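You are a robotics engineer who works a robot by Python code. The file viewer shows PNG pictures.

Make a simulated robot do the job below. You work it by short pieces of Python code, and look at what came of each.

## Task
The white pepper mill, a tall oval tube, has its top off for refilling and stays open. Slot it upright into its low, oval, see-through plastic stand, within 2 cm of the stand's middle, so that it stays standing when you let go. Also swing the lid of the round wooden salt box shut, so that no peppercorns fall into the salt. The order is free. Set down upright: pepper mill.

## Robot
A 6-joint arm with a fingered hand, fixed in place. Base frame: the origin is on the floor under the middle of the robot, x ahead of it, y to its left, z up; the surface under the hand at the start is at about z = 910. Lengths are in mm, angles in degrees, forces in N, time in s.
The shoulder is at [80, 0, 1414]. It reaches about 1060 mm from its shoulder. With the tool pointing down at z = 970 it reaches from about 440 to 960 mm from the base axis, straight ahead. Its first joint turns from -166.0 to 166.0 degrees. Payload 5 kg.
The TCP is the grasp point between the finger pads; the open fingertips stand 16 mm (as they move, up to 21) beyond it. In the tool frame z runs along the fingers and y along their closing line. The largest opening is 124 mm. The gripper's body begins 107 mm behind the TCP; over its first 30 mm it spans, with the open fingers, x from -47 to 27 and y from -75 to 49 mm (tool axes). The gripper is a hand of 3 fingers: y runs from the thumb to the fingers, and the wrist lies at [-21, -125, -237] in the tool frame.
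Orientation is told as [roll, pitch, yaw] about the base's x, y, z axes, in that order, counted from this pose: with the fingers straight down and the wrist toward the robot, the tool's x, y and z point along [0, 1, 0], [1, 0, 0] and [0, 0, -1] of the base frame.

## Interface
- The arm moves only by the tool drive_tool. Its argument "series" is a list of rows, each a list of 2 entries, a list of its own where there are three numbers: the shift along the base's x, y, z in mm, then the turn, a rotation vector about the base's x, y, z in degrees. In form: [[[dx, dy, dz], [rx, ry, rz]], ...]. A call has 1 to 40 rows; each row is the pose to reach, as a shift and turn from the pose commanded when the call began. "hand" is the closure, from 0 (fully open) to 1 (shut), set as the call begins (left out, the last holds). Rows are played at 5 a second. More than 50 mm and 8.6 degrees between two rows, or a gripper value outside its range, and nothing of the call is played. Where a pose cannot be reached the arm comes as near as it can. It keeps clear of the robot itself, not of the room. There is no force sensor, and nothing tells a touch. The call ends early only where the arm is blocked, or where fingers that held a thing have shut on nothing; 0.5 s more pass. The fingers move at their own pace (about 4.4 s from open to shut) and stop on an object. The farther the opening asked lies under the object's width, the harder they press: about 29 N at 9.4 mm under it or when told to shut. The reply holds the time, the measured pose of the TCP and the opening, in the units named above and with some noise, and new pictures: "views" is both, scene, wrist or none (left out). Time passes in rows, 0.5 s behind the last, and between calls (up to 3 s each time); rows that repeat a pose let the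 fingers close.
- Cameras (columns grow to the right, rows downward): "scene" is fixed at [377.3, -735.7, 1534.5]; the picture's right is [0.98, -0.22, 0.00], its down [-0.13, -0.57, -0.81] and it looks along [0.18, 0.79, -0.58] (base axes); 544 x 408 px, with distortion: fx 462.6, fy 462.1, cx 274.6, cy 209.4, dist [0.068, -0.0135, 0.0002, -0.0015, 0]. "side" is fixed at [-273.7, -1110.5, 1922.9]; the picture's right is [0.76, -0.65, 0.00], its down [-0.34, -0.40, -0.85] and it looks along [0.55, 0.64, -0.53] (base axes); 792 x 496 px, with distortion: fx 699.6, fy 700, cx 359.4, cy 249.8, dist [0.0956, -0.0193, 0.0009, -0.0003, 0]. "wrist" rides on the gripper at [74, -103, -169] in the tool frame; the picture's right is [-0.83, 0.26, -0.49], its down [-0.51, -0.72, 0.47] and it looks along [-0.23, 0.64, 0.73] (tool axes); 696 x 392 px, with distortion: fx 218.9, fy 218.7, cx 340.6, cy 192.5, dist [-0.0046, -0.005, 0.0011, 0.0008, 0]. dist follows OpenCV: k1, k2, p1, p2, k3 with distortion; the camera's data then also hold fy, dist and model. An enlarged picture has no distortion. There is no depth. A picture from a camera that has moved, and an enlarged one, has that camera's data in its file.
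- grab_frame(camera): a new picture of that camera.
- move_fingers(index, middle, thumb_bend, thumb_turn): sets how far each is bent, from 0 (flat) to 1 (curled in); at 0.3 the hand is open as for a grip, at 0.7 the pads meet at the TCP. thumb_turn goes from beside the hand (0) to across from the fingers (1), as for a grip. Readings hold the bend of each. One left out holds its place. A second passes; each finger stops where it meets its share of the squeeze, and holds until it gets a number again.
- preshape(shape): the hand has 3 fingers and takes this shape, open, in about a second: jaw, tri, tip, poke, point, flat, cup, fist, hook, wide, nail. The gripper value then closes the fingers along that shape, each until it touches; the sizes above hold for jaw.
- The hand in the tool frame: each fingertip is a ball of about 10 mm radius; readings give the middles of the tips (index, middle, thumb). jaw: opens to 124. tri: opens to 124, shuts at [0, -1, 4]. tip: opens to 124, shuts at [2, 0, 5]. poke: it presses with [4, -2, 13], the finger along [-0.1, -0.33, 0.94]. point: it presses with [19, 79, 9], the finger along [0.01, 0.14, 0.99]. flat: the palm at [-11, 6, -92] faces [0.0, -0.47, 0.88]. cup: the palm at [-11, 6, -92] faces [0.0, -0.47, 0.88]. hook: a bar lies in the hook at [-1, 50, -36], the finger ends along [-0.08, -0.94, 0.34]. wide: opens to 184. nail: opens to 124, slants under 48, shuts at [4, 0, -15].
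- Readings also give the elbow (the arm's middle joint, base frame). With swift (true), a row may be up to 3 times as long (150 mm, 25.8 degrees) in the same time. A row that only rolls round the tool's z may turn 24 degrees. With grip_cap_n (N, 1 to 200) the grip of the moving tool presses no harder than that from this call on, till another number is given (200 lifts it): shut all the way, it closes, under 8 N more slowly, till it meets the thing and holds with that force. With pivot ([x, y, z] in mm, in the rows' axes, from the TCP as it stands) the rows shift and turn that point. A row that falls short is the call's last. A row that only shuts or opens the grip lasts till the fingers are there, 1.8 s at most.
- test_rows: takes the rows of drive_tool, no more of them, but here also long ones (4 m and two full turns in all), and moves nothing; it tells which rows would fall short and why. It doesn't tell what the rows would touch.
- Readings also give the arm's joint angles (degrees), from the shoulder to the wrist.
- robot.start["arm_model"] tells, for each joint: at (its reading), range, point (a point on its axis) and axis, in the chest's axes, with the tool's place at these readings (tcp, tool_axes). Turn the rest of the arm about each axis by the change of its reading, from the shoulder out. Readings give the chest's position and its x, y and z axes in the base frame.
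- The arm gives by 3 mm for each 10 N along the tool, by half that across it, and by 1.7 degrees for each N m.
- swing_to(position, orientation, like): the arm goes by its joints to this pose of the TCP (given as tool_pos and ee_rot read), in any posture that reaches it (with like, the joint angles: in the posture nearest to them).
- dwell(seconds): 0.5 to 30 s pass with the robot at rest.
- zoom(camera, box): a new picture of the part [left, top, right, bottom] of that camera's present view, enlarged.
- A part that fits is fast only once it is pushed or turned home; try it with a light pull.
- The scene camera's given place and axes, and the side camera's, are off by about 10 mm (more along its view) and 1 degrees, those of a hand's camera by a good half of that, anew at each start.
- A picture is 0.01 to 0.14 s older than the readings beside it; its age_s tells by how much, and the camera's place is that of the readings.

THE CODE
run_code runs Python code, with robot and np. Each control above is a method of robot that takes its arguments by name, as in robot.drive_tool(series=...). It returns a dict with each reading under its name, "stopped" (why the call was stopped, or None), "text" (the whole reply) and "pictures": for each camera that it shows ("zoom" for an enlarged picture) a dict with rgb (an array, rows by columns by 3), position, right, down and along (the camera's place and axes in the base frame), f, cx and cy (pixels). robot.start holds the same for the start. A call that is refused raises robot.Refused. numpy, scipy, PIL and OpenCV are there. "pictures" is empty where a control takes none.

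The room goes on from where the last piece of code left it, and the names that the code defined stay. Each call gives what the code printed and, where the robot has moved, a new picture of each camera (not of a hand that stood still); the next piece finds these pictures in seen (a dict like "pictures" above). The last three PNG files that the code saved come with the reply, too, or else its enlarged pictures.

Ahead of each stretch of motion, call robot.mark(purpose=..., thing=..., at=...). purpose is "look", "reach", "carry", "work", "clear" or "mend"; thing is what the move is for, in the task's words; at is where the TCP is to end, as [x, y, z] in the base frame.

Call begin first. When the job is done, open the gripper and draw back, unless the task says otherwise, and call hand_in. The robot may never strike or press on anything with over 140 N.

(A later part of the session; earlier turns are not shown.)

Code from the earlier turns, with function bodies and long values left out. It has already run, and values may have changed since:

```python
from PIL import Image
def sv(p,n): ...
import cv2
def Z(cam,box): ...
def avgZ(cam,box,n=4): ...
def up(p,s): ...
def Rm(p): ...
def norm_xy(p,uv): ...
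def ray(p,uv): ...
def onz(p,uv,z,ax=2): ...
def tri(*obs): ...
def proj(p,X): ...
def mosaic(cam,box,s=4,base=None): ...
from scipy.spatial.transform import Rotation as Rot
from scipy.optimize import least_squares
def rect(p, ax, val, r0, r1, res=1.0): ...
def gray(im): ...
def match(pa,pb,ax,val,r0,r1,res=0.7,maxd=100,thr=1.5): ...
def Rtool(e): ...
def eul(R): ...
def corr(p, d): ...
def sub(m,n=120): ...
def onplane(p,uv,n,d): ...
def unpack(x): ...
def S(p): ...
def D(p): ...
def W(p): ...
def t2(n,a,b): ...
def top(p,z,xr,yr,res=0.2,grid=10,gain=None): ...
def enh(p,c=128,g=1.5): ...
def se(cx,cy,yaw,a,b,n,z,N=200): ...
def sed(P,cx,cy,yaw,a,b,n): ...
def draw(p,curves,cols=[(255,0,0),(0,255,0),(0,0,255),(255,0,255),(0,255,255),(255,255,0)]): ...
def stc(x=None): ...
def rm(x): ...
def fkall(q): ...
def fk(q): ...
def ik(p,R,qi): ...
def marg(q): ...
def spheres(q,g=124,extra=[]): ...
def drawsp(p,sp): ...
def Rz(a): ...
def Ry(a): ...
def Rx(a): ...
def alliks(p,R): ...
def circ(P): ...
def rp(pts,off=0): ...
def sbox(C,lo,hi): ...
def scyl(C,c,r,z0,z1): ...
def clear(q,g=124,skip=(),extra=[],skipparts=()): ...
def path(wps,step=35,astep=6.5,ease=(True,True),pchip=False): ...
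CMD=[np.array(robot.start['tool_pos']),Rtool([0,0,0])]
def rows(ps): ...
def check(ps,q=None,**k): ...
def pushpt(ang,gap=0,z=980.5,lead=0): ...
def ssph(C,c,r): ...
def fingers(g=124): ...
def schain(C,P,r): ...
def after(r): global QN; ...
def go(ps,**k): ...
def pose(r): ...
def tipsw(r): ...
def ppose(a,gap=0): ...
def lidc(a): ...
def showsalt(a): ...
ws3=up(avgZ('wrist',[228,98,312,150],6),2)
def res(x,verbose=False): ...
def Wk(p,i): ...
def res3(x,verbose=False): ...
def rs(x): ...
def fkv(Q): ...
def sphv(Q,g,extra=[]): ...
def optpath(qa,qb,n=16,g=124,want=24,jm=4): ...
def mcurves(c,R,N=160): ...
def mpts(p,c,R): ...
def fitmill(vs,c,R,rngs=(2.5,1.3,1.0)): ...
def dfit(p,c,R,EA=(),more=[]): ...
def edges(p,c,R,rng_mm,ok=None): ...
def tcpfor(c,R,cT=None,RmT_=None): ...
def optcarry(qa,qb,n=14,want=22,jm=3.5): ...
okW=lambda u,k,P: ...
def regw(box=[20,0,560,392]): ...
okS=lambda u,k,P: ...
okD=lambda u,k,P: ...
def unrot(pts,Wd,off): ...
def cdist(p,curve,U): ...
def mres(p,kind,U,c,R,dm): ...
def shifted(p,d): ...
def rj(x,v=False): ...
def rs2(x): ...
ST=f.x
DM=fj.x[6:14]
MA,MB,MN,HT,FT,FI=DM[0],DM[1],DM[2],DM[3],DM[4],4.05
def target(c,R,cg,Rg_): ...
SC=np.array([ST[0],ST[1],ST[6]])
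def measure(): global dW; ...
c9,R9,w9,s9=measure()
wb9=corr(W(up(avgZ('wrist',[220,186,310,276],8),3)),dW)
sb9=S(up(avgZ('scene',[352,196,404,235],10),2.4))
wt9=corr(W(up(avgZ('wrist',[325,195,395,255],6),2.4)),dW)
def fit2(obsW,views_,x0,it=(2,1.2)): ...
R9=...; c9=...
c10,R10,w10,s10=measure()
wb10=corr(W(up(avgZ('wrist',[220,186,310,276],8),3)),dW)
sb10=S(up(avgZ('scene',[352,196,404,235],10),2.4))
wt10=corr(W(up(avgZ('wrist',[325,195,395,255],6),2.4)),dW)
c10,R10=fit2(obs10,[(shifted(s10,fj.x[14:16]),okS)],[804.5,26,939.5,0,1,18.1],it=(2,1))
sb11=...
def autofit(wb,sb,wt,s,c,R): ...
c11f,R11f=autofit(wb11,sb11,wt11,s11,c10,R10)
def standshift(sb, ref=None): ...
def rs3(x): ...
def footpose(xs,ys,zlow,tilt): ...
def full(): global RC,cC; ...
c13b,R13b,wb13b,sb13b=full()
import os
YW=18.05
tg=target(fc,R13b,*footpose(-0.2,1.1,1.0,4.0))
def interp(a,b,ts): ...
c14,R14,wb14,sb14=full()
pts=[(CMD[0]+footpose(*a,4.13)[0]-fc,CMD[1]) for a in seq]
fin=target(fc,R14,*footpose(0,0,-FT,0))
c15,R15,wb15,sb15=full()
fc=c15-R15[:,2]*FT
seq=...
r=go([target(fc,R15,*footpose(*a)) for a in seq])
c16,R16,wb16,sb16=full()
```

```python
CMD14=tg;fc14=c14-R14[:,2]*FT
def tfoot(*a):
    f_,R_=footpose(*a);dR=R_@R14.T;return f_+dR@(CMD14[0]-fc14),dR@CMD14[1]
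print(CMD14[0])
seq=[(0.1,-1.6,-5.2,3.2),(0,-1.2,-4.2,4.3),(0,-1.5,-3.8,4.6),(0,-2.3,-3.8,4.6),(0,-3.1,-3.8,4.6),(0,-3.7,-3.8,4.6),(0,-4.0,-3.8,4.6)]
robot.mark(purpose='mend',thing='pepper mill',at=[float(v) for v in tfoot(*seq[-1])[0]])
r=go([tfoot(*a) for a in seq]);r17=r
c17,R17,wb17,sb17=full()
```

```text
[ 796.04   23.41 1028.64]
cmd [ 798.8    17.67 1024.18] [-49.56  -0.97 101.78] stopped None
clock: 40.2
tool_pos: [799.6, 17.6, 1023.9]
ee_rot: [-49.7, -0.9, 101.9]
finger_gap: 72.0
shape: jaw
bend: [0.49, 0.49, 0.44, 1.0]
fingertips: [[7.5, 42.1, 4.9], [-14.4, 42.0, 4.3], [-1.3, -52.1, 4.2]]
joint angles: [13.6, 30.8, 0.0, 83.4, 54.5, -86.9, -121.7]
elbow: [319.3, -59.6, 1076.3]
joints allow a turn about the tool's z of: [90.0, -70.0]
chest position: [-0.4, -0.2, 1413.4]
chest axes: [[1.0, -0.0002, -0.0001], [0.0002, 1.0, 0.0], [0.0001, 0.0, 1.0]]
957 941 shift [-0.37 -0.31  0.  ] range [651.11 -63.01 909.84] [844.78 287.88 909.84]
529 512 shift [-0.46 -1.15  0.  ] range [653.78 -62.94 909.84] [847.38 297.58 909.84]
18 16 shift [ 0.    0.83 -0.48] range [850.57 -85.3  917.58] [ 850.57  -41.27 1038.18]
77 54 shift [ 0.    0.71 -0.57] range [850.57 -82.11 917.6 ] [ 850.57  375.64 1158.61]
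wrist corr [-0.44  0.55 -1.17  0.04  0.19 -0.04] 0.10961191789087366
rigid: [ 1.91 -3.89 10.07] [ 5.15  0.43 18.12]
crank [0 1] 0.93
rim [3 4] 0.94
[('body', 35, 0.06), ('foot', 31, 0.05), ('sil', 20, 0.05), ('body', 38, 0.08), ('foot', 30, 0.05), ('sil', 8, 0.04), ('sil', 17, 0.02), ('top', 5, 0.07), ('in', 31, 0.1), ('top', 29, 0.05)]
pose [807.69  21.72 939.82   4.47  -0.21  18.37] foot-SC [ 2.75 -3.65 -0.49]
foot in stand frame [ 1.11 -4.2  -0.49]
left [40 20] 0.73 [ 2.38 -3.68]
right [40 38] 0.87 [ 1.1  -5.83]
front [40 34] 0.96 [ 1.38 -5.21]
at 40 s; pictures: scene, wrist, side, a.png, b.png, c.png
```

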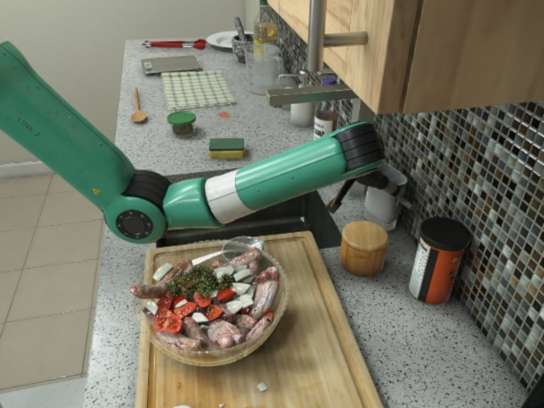

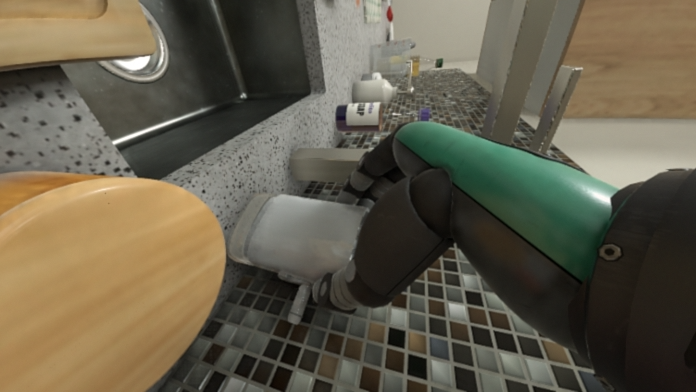

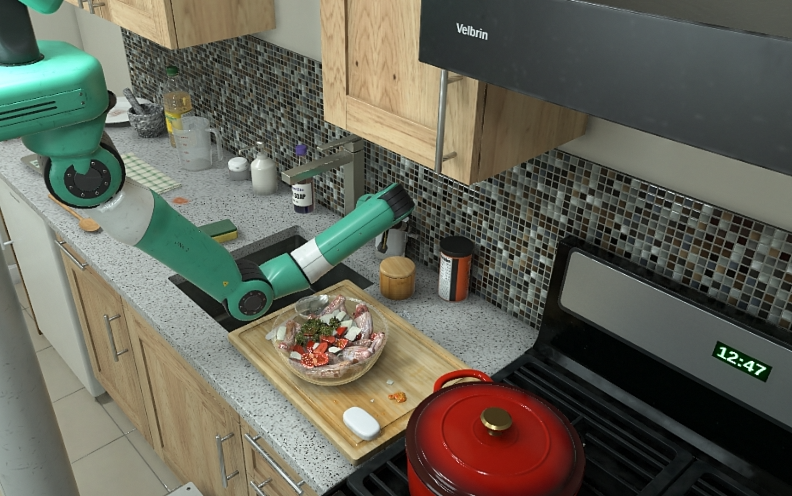

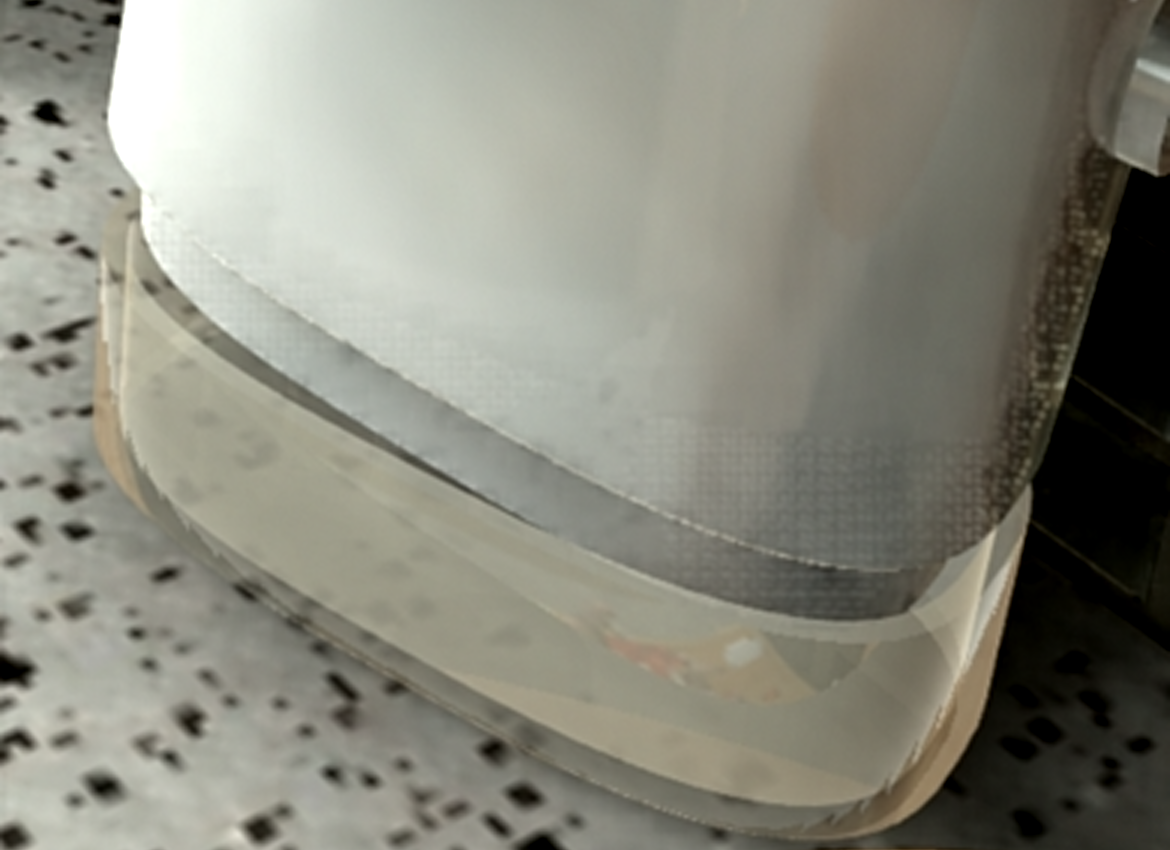

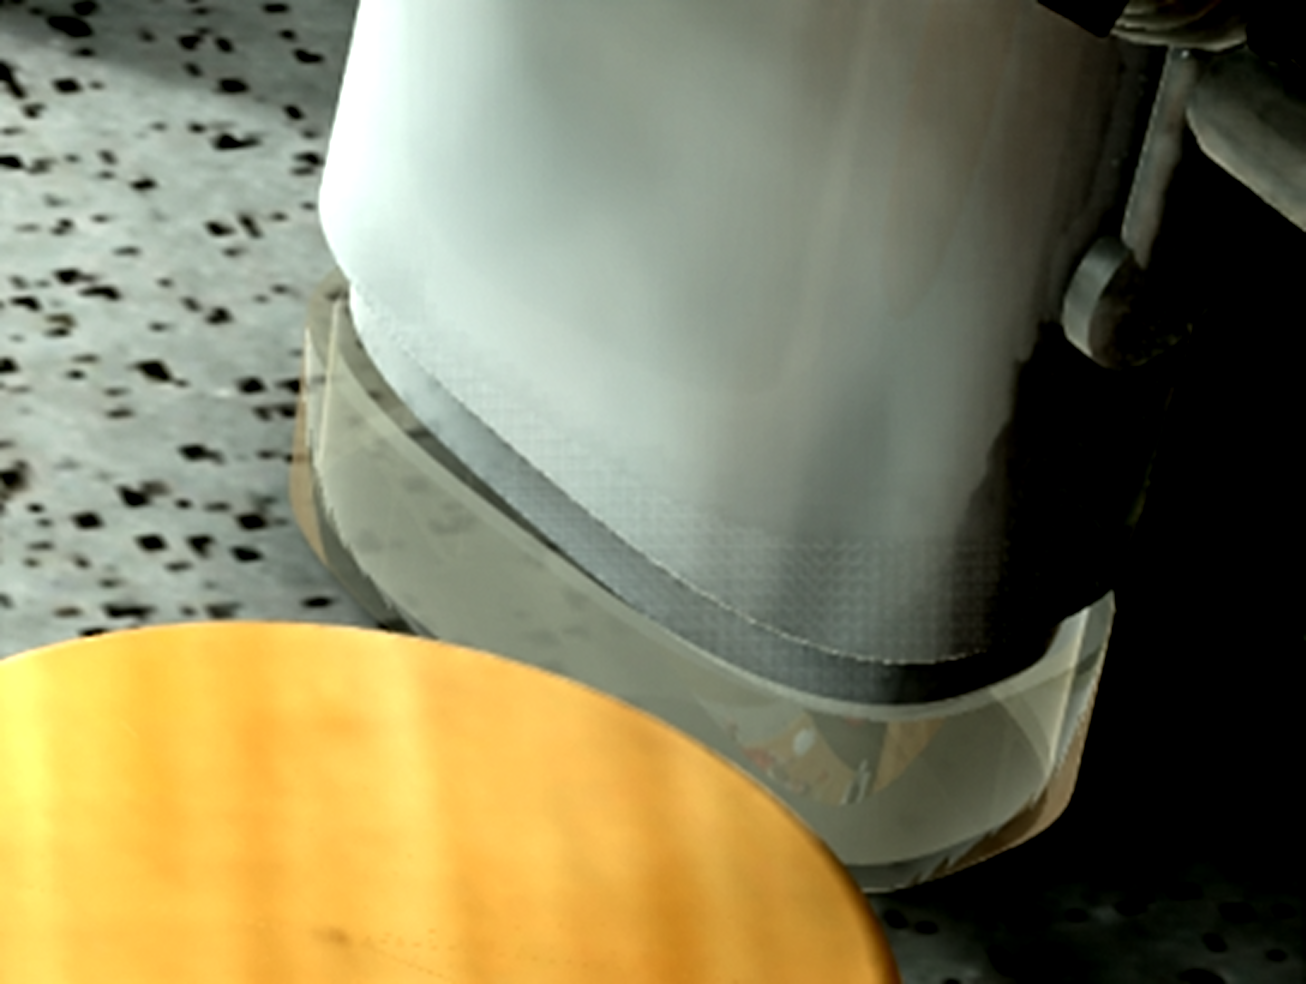

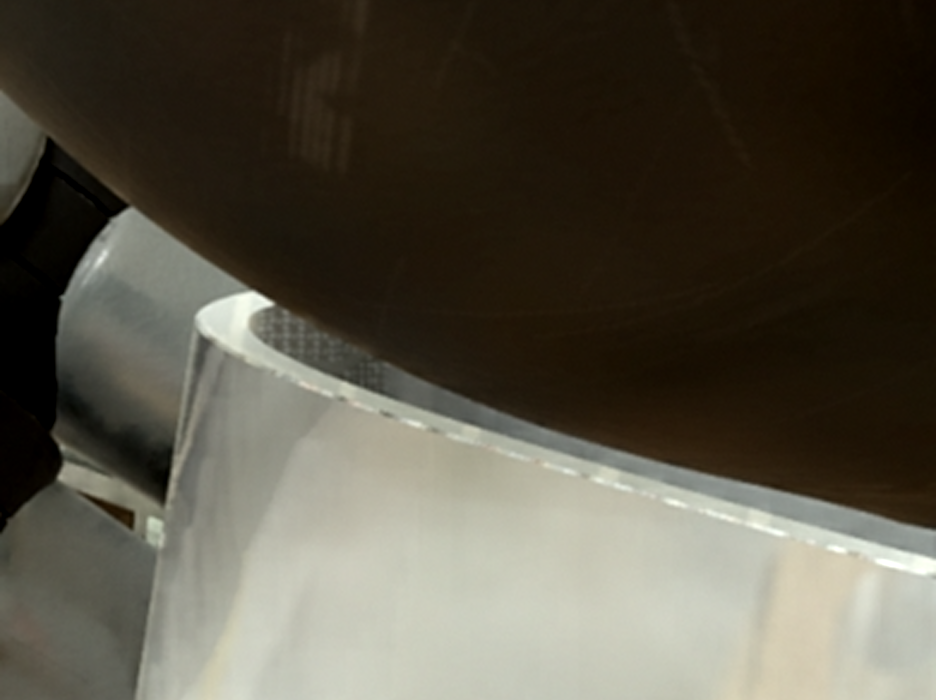

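```python
def standshift(sb,ref=None,v=True):
    ref=ref or sb9
    a=gray(enh(ref,100,2.5)['rgb']).astype(np.float32);b=gray(enh(sb,100,2.5)['rgb']).astype(np.float32);P=[];Q_=[]
    for nm,(u0,v0,u1,v1),z in (('left',(248,400,295,530),913),('right',(970,700,1050,815),913),('front',(860,800,1000,852),911)):
        m=cv2.matchTemplate(b[v0-90:v1+90,u0-90:u1+130],a[v0:v1,u0:u1],cv2.TM_CCOEFF_NORMED);_,mx,_,lc=cv2.minMaxLoc(m);i,j=lc
        d=np.array([i+.5*(m[j,i-1]-m[j,i+1])/(m[j,i-1]-2*mx+m[j,i+1]),j+.5*(m[j-1,i]-m[j+1,i])/(m[j-1,i]-2*mx+m[j+1,i])])-90
        u=np.array([(u0+u1)/2,(v0+v1)/2]);P.append(onz(sb,u,z)[0]);Q_.append(onz(sb,u+d,z)[0])
        if v: print(nm,d,round(mx,2))
    P=np.array(P);Q_=np.array(Q_);c0=SC+[.25,.05,0]
    f=least_squares(lambda x:((P-c0)@Rz(x[2]).T+c0+[x[0],x[1],0]-Q_)[:,:2].ravel(),[0,0,0]);return c0+[f.x[0],f.x[1],0],18.15+f.x[2]
def rel(c,R,sb,v=False):
    sc,yw=standshift(sb,v=v);Rr=Rz(yw).T@R;fo=(c-R[:,2]*FT-sc)@Rz(yw)
    print('stand',sc[:2],round(yw,2),'foot',fo,'rot',Rot.from_matrix(Rr).as_euler('xyz',degrees=True),'ends z',(fo[2]+Rr[2,1]*np.array([-36.6,36.6])))
    return sc,yw
for a in ((c9,R9,sb9),(c10,R10,sb10),(c11f,R11f,sb11),(c15,R15,sb15),(c16,R16,sb16)): rel(*a)
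rel(c17,R17,sb17,True)
w17i=unrot([(128,250),(143,294),(190,340),(260,388),(350,438),(450,487),(550,534),(650,578),(750,608),(840,620),(900,614),(955,585),(990,535)],2088,700)
s17i=np.array([(332,322),(352,378),(420,446),(500,510),(600,586),(700,650),(790,692),(870,705),(940,700),(1020,672),(1085,610)],float)
def rs4(x):
    I=(x[0],x[1],x[2],ST[3]-ST[7],ST[4]-ST[7],ST[5]);return np.r_[sed(onz(wb17,w17i,ST[6]),*I),sed(onz(sb17,s17i,ST[6]),*I)]
f=least_squares(rs4,ST[:3]+[2,-4,0]);print('stand by rim',f.x,f.fun.std(),(c17-R17[:,2]*FT-np.r_[f.x[:2],ST[6]])@Rz(f.x[2]))
STn=ST.copy();STn[:3]=f.x
Image.fromarray(np.rot90(draw(enh(wb17,94,2),mcurves(c17,R17)[2:3]+stc(STn)[:2]))[700:1550]).save('a.png')
Image.fromarray(draw(enh(sb17,100,2.5),mcurves(c17,R17)[2:3]+stc(STn)[:2])).save('b.png')
```

```text
stand [804.97  26.16] 18.15 foot [-0.83  0.39 -0.88] rot [-0.08  1.27 -0.01] ends z [-0.83 -0.93]
stand [805.18  26.04] 17.82 foot [-0.95  0.21 -0.31] rot [ 0.23  0.46 -0.05] ends z [-0.46 -0.17]
stand [805.15  26.15] 17.87 foot [-0.97  0.52  0.05] rot [ 0.51  0.2  -0.76] ends z [-0.28  0.37]
stand [805.95  24.84] 17.23 foot [-0.33  0.84 -2.75] rot [4.17 0.24 0.86] ends z [-5.41 -0.09]
stand [805.82  24.73] 17.03 foot [-0.35  0.9  -2.18] rot [3.18 0.12 1.11] ends z [-4.21 -0.15]
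left [44.84 28.53] 0.84
right [49.74 28.83] 1.0
front [48.93 29.88] 0.99
stand [807.34  21.25] 18.31 foot [ 0.51  1.11 -0.49] rot [ 4.47 -0.21  0.06] ends z [-3.34  2.37]
stand by rim [807.39  21.06  19.07] 0.2507416757609095 [ 0.53  1.3  -0.49]
at 40 s; pictures: a.png, b.png
```

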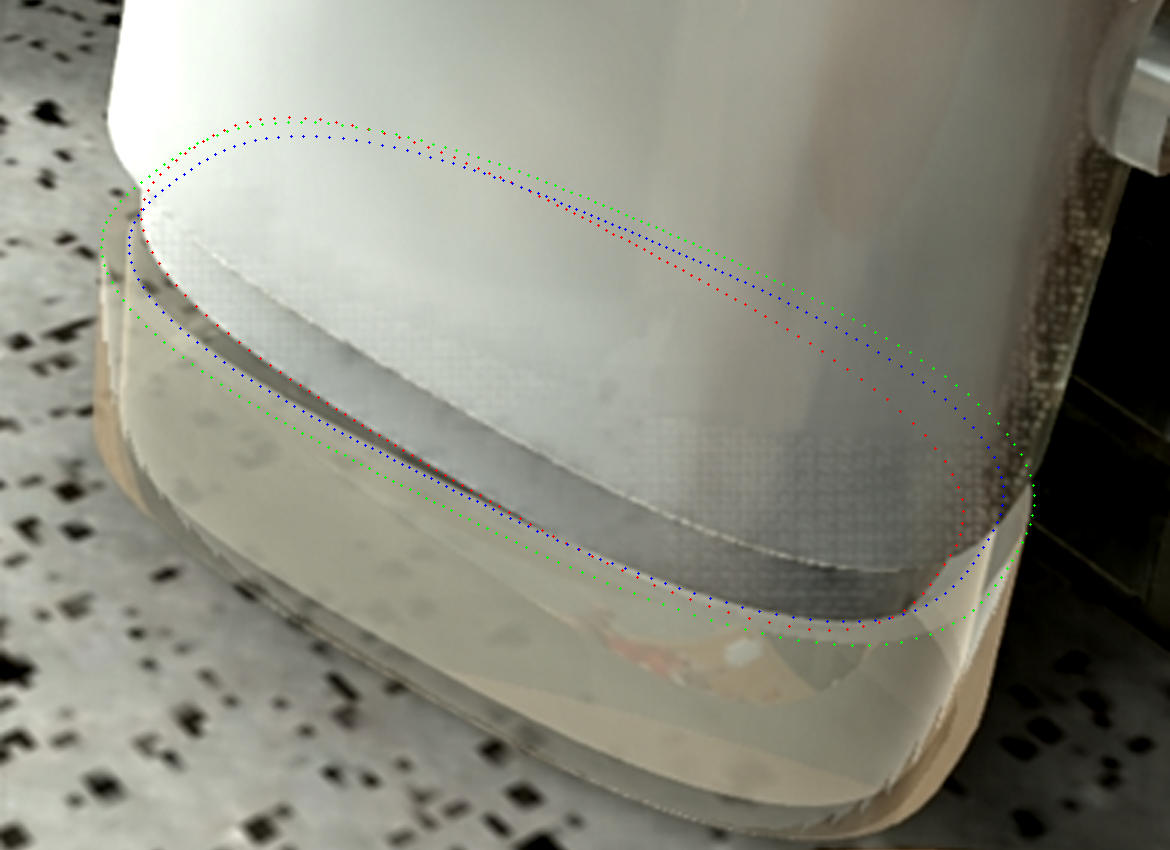

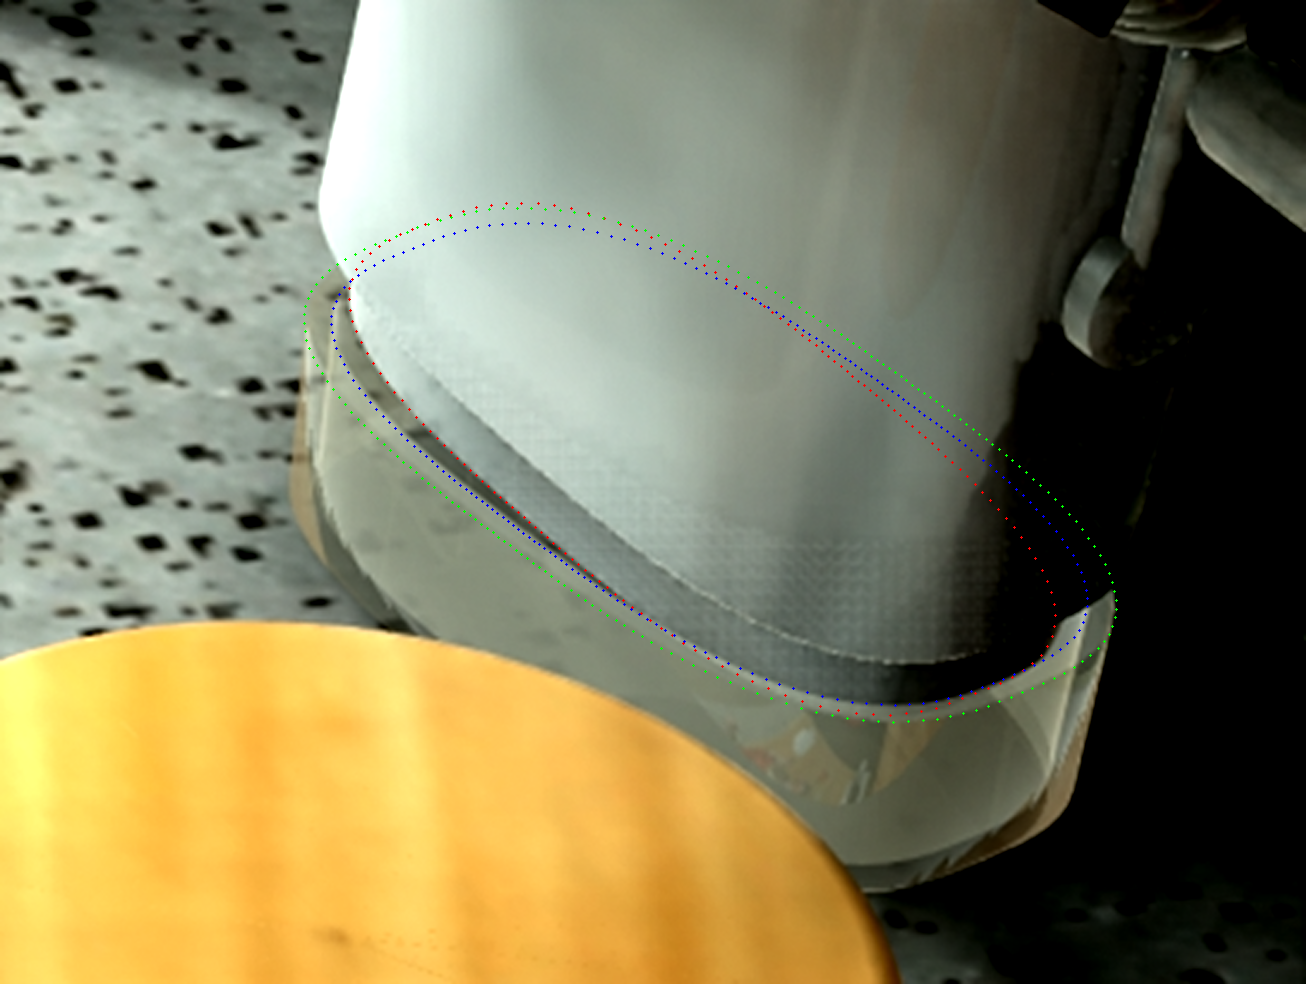

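```python
SC2=np.array([807.36,21.15,ST[6]]);YW=18.5;Rs=Rz(YW)
fc=c17-R17[:,2]*FT
seq=[(0.4,0.7,-3.3,4.45),(0.3,0.2,-3.3,4.3),(0.2,0.0,-3.3,3.6),(0.2,0.0,-3.3,2.9),(0.2,0,-3.4,2.2),(0.2,0,-3.7,1.6),(0.2,0,-4.0,1.3)]
r=go([target(fc,R17,*footpose(*a)) for a in seq]);r18=r
c18,R18,wb18,sb18=full();rel(c18,R18,sb18)
```

```text
cmd [ 797.55   21.46 1021.49] [-49.71   2.2  101.9 ] stopped None
clock: 41.9
tool_pos: [797.1, 21.4, 1021.9]
ee_rot: [-49.8, 1.8, 101.8]
finger_gap: 72.2
shape: jaw
bend: [0.49, 0.49, 0.44, 1.0]
fingertips: [[7.5, 42.1, 4.9], [-16.4, 41.3, 5.4], [-1.3, -52.1, 4.2]]
joint angles: [12.7, 30.1, 0.0, 85.1, 51.9, -86.9, -121.9]
elbow: [315.2, -53.7, 1074.4]
joints allow a turn about the tool's z of: [90.0, -70.0]
chest position: [-0.6, -0.2, 1413.4]
chest axes: [[1.0, -0.0002, 0.0001], [0.0002, 1.0, 0.0], [-0.0001, 0.0, 1.0]]
994 980 shift [0.8  1.97 0.  ] range [651.11 -70.3  909.84] [847.12 290.43 909.84]
533 515 shift [0.83 1.9  0.  ] range [653.76 -62.94 909.84] [844.95 296.55 909.84]
19 12 shift [0.   1.68 0.42] range [850.57 -97.59 917.58] [ 850.57  -42.5  1086.37]
76 50 shift [0.   1.14 0.3 ] range [850.57 -82.11 917.6 ] [ 850.57  392.93 1154.05]
wrist corr [-1.34  0.47 -1.78  0.03  0.11 -0.06] 0.1101169158661719
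rigid: [ 2.23 -5.36  7.99] [ 1.78 -0.02 18.3 ]
crank [4 1] 0.96
rim [5 2] 0.85
[('body', 36, 0.07), ('foot', 32, 0.26), ('sil', 20, 0.07), ('body', 38, 0.12), ('foot', 34, 0.23), ('sil', 8, 0.04), ('sil', 17, 0.02), ('top', 4, 0.07), ('in', 33, 0.1), ('top', 33, 0.04)]
pose [808.59  21.82 938.97   2.27  -1.37  18.18] foot-SC [ 3.97 -3.84 -1.36]
foot in stand frame [ 1.62  0.64 -1.36]
left [57.89 33.69] 0.87
right [64.79 34.06] 1.0
front [66.  34.1] 0.99
stand [808.3   20.28] 18.49 foot [ 1.01  1.75 -1.36] rot [ 2.27 -1.37 -0.31] ends z [-2.81  0.08]
at 42 s; pictures: scene, wrist, side, a.png, b.png, c.png
```

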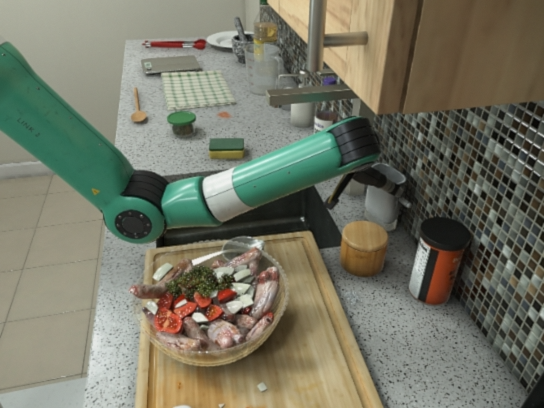

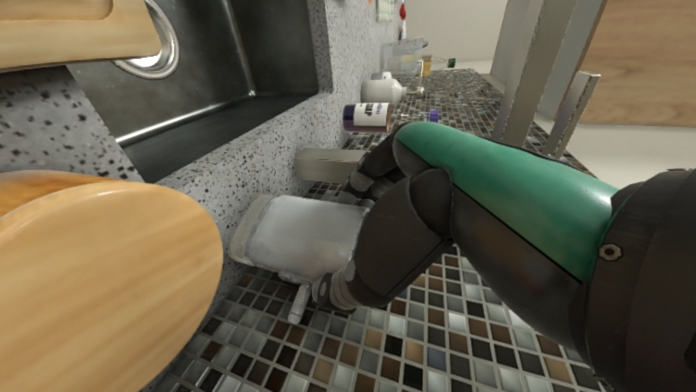

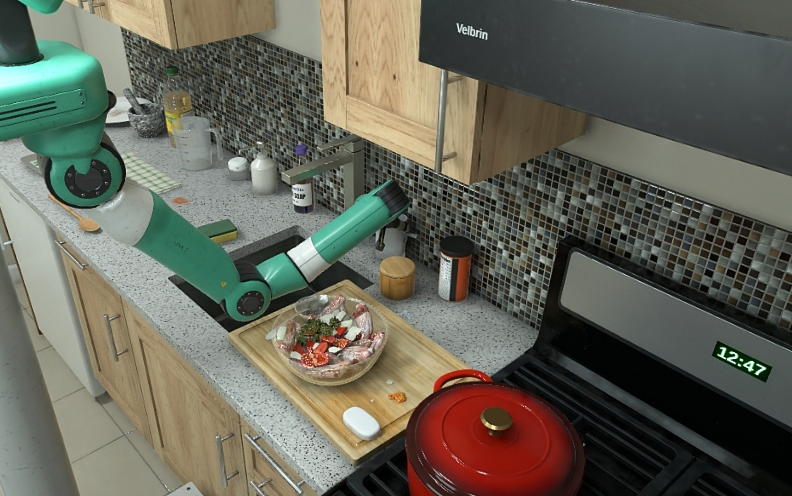

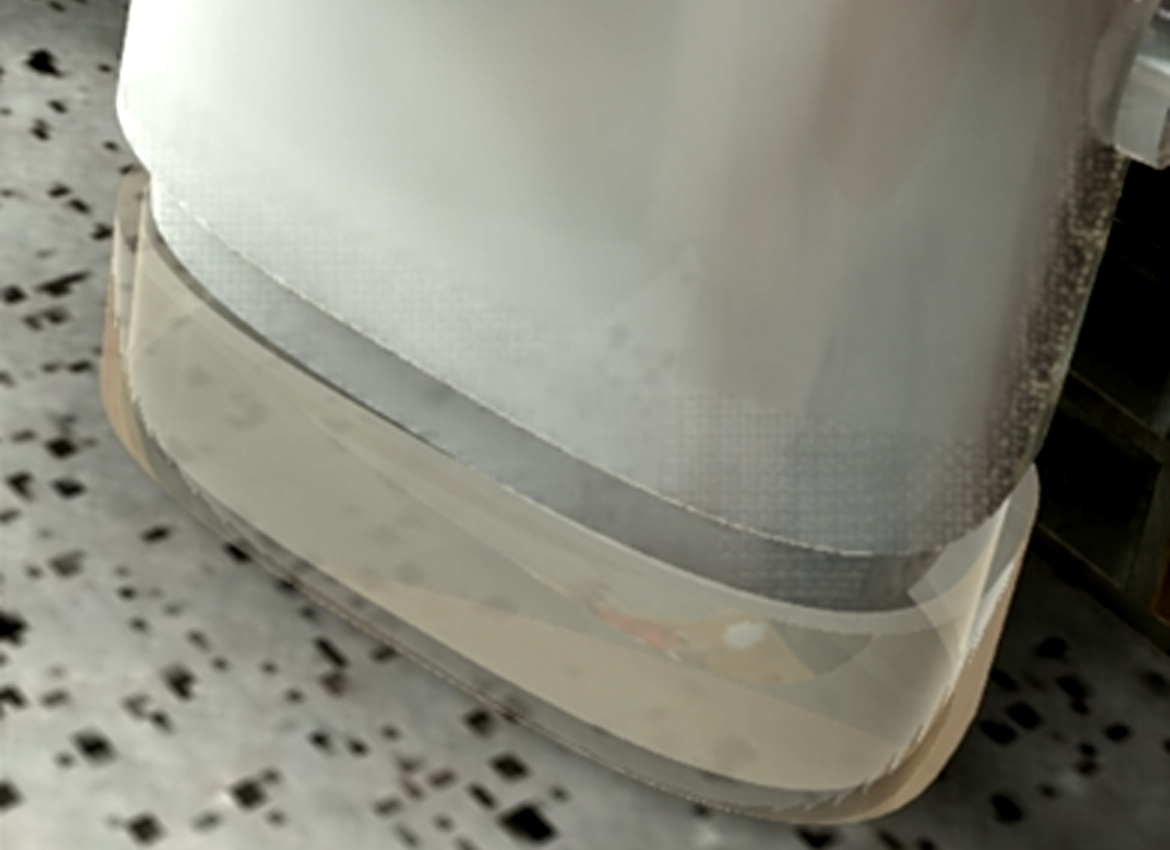

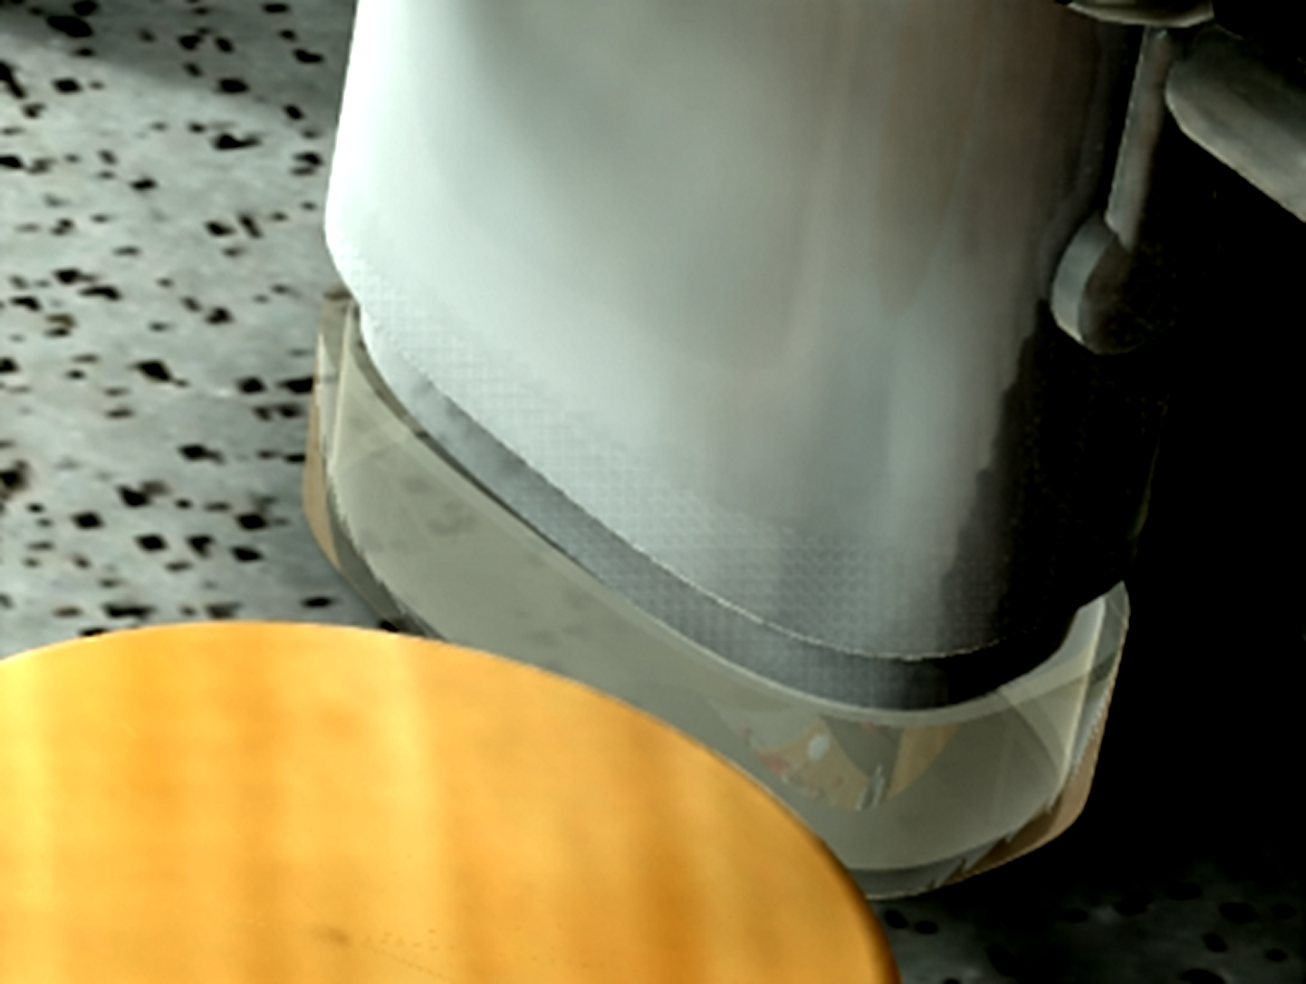

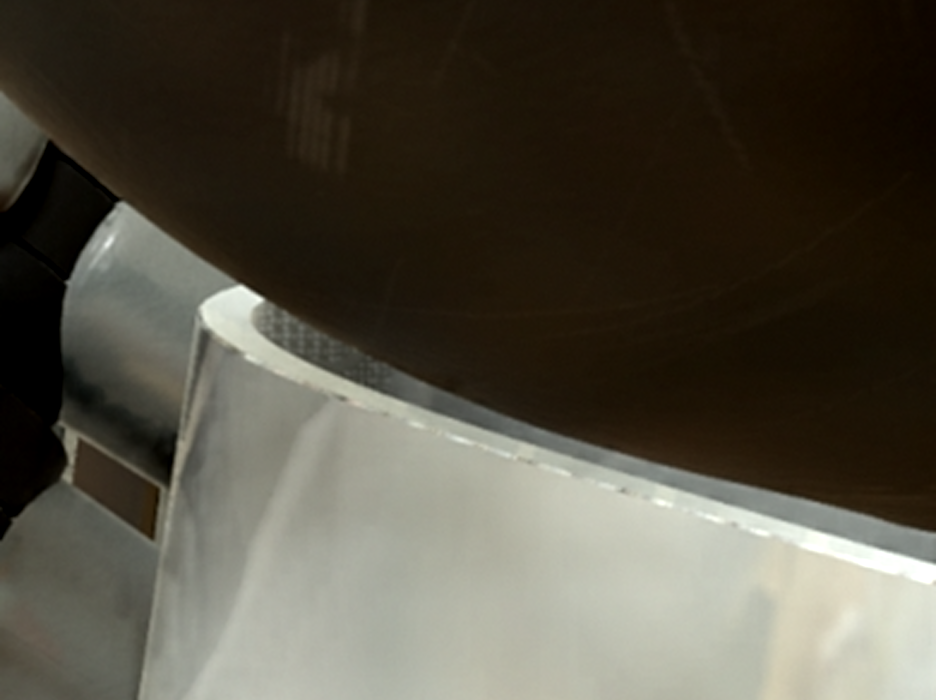

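```python
c9f,R9f=autofit(wb9,sb9,wt9,s9,c9,R9);c9f,R9f=autofit(wb9,sb9,wt9,s9,c9f,R9f)
c10f,R10f=autofit(wb10,sb10,wt10,s10,c10,R10)
import matplotlib
```

```text
[('body', 36, 0.04), ('foot', 31, 0.14), ('sil', 20, 0.08), ('body', 37, 0.05), ('foot', 34, 0.16), ('sil', 7, 0.04), ('sil', 18, 0.05), ('top', 3, 0.19), ('in', 33, 0.09), ('top', 33, 0.06)]
pose [804.03  26.21 939.99   0.09   1.04  17.96] foot-SC [-0.87  0.06 -0.35]
[('body', 36, 0.04), ('foot', 31, 0.14), ('sil', 20, 0.08), ('body', 37, 0.05), ('foot', 34, 0.16), ('sil', 7, 0.04), ('sil', 18, 0.06), ('top', 2, 0.16), ('in', 33, 0.1), ('top', 33, 0.05)]
pose [804.02  26.2  940.     0.1    1.03  17.97] foot-SC [-0.88  0.06 -0.34]
[('body', 36, 0.04), ('foot', 31, 0.14), ('sil', 20, 0.07), ('body', 37, 0.06), ('foot', 33, 0.14), ('sil', 7, 0.03), ('sil', 17, 0.05), ('top', 4, 0.18), ('in', 35, 0.1), ('top', 32, 0.05)]
pose [804.23  25.93 940.15   0.19   0.43  17.48] foot-SC [-0.58 -0.17 -0.19]
Traceback (most recent call last):
  File "code50", line 3, in <module>
    import matplotlib
ModuleNotFoundError: No module named 'matplotlib'
at 42 s; pictures: none, as the robot has not moved
```

```python
def gaps(c,R,sb,nm=''):
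    print(nm,end=' ');sc,yw=rel(c,R,sb)
    t=np.radians(np.arange(0,360,22.5));n=DM[2]
    P=np.c_[(DM[0]-DM[5])*np.sign(np.cos(t))*np.abs(np.cos(t))**(2/n),(DM[1]-DM[6])*np.sign(np.sin(t))*np.abs(np.sin(t))**(2/n),np.full(len(t),-FT)]
    X=(P@R.T+c-sc)@Rz(yw)
    print('  gap',(-sed(X,0,0,0,ST[3]-ST[7],ST[4]-ST[7],ST[5])).round(1));print('  z  ',X[:,2].round(1))
for nm,a in (('9',(c9f,R9f,sb9)),('10',(c10f,R10f,sb10)),('11',(c11f,R11f,sb11)),('15',(c15,R15,sb15)),('16',(c16,R16,sb16)),('17',(c17,R17,sb17)),('18',(c18,R18,sb18))): gaps(*a,nm)
Image.fromarray(draw(enh(Wk(ws3,2),115,3),stc()+[se(*ST[:3],ST[3]-ST[7],ST[4]-ST[7],ST[5],912.5)])).save('a.png')
```

```text
9 stand [804.97  26.16] 18.15 foot [-1.07  0.36 -0.34] rot [ 0.1   1.03 -0.18] ends z [-0.4  -0.27]
  gap [2.7 2.6 2.3 1.6 0.9 0.6 0.5 0.6 0.6 0.6 0.7 1.1 1.6 2.3 2.8 2.8]
  z   [-0.7 -0.6 -0.6 -0.5 -0.3 -0.1 -0.   0.   0.  -0.  -0.1 -0.2 -0.4 -0.6 -0.7 -0.7]
10 stand [805.18  26.04] 17.82 foot [-1.01  0.22 -0.19] rot [ 0.19  0.43 -0.34] ends z [-0.32 -0.07]
  gap [2.7 2.5 2.3 1.7 1.1 0.8 0.7 0.7 0.6 0.6 0.7 1.  1.5 2.1 2.7 2.8]
  z   [-0.3 -0.3 -0.2 -0.1 -0.1 -0.   0.   0.  -0.  -0.1 -0.2 -0.2 -0.3 -0.4 -0.4 -0.4]
11 stand [805.15  26.15] 17.87 foot [-0.97  0.52  0.05] rot [ 0.51  0.2  -0.76] ends z [-0.28  0.37]
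  gap [2.6 2.3 2.  1.3 0.8 0.6 0.7 0.8 0.7 0.5 0.7 1.2 1.8 2.4 3.  2.9]
  z   [-0.   0.1  0.3  0.3  0.4  0.4  0.4  0.3  0.1 -0.1 -0.2 -0.2 -0.3 -0.3 -0.3 -0.2]
15 stand [805.95  24.84] 17.23 foot [-0.33  0.84 -2.75] rot [4.17 0.24 0.86] ends z [-5.41 -0.09]
  gap [2.  2.  1.7 1.  0.5 0.5 0.7 0.9 1.3 1.7 2.  2.2 2.2 2.3 2.1 1.9]
  z   [-2.8 -1.5 -0.7 -0.3 -0.1 -0.2 -0.6 -1.3 -2.7 -4.  -4.8 -5.2 -5.4 -5.3 -4.9 -4.2]
16 stand [805.82  24.73] 17.03 foot [-0.35  0.9  -2.18] rot [3.18 0.12 1.11] ends z [-4.21 -0.15]
  gap [2.  2.1 1.8 1.  0.4 0.3 0.5 0.8 1.3 1.7 2.1 2.3 2.2 2.3 2.  1.8]
  z   [-2.2 -1.2 -0.6 -0.3 -0.1 -0.2 -0.6 -1.1 -2.1 -3.2 -3.7 -4.1 -4.2 -4.1 -3.8 -3.3]
17 stand [807.34  21.25] 18.31 foot [ 0.51  1.11 -0.49] rot [ 4.47 -0.21  0.06] ends z [-3.34  2.37]
  gap [1.1 1.  0.6 0.3 0.3 0.8 1.5 1.9 2.2 2.4 2.7 2.8 2.5 2.2 1.6 1.3]
  z   [-0.4  1.   1.8  2.3  2.4  2.2  1.7  0.9 -0.6 -2.  -2.8 -3.2 -3.4 -3.2 -2.7 -1.9]
18 stand [808.3   20.28] 18.49 foot [ 1.01  1.75 -1.36] rot [ 2.27 -1.37 -0.31] ends z [-2.81  0.08]
  gap [ 0.6  0.3 -0.2 -0.6 -0.5  0.3  1.6  2.4  2.6  2.9  3.3  3.5  3.1  2.4  1.6  1. ]
  z   [-0.9 -0.2  0.1  0.3  0.1 -0.2 -0.6 -1.1 -1.8 -2.5 -2.9 -3.  -2.8 -2.5 -2.1 -1.7]
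at 42 s; pictures: a.png
```

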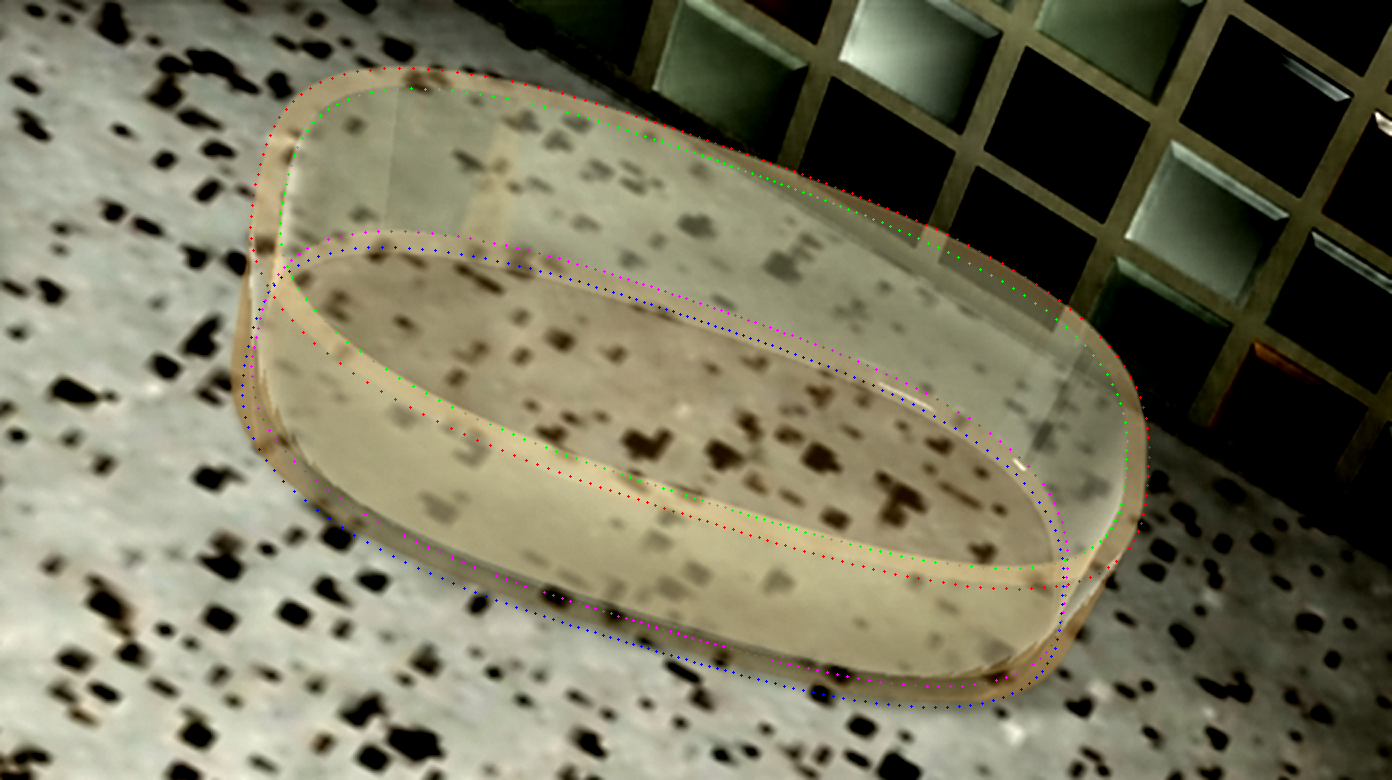

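```python
CMD17=(np.array([798.8,17.67,1024.18]),Rtool([-49.56,-0.97,101.78]));fc17=c17-R17[:,2]*FT
def tfoot(*a):
    f_,R_=footpose(*a);dR=R_@R17.T;return f_+dR@(CMD17[0]-fc17),dR@CMD17[1]
SC2=np.array([808.3,20.25,ST[6]]);YW=18.6;Rs=Rz(YW)
seq=[(0.1,1.4,-2.6,1.3),(0.2,1.4,-1.0,1.0),(0.2,1.3,0.6,0.6),(0.2,1.0,1.8,0.2),(0.1,0.5,2.2,0),(0,0.1,2.2,0),(0,0,2.0,0),(0,0,1.8,0),(0,0,1.6,0),(0,0,1.45,0),(0,0,1.35,0),(0,0,1.3,0)]
robot.mark(purpose='mend',thing='pepper mill',at=[float(v) for v in tfoot(0,0,-FT,0)[0]])
r=go([tfoot(*a) for a in seq]);r19=r
c19,R19,wb19,sb19=full();gaps(c19,R19,sb19);os.remove('c.png')
```

```text
cmd [ 797.62   22.5  1025.86] [-49.87   3.49 102.  ] stopped None
clock: 44.4
tool_pos: [797.6, 22.8, 1024.9]
ee_rot: [-49.7, 3.6, 102.1]
finger_gap: 72.2
shape: jaw
bend: [0.49, 0.49, 0.44, 0.99]
fingertips: [[7.5, 42.1, 4.9], [-16.4, 41.3, 5.4], [-0.5, -51.8, 3.8]]
joint angles: [12.1, 30.3, 0.0, 86.0, 50.3, -87.5, -121.9]
elbow: [317.6, -50.1, 1075.0]
joints allow a turn about the tool's z of: [90.0, -70.0]
chest position: [-0.4, -0.2, 1413.4]
chest axes: [[1.0, -0.0002, -0.0001], [0.0002, 1.0, 0.0], [0.0001, 0.0, 1.0]]
1062 1047 shift [-0.17  3.17  0.  ] range [651.11 -90.61 909.84] [847.44 292.02 909.84]
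552 516 shift [-0.29  3.37  0.  ] range [651.01 -74.45 909.84] [847.46 293.3  909.84]
15 12 shift [0.   2.78 0.45] range [850.57 -97.59 917.58] [ 850.57  -31.92 1086.37]
67 45 shift [0.   3.11 0.48] range [850.57 -96.77 912.06] [ 850.57  381.55 1147.58]
wrist corr [-1.99  1.32 -1.46 -0.07  0.12 -0.04] 0.11089863345841877
rigid: [ 4.34 -4.56 11.59] [ 0.52 -1.08 18.57]
crank [6 4] 0.96
rim [4 3] 0.93
[('body', 36, 0.04), ('foot', 32, 0.04), ('sil', 20, 0.08), ('body', 36, 0.09), ('foot', 35, 0.02), ('sil', 8, 0.03), ('sil', 17, 0.04), ('top', 3, 0.04), ('in', 36, 0.11), ('top', 33, 0.02)]
pose [809.21  20.94 941.95   0.03  -0.98  18.65] foot-SC [ 4.65 -5.11  1.61]
foot in stand frame [1.25 0.37 1.61]
left [59.79 33.31] 0.84
right [71.88 29.68] 0.99
front [73.   29.94] 0.98
 stand [808.78  20.54] 19.11 foot [0.71 0.24 1.61] rot [ 0.03 -0.98 -0.45] ends z [1.59 1.63]
  gap [0.9 0.8 0.7 0.8 1.  1.6 2.2 2.4 2.3 2.3 2.2 1.9 1.5 1.4 1.2 1.1]
  z   [1.9 1.9 1.9 1.8 1.6 1.5 1.4 1.3 1.3 1.3 1.3 1.4 1.6 1.8 1.9 1.9]
at 44 s; pictures: scene, wrist, side, a.png, b.png
```

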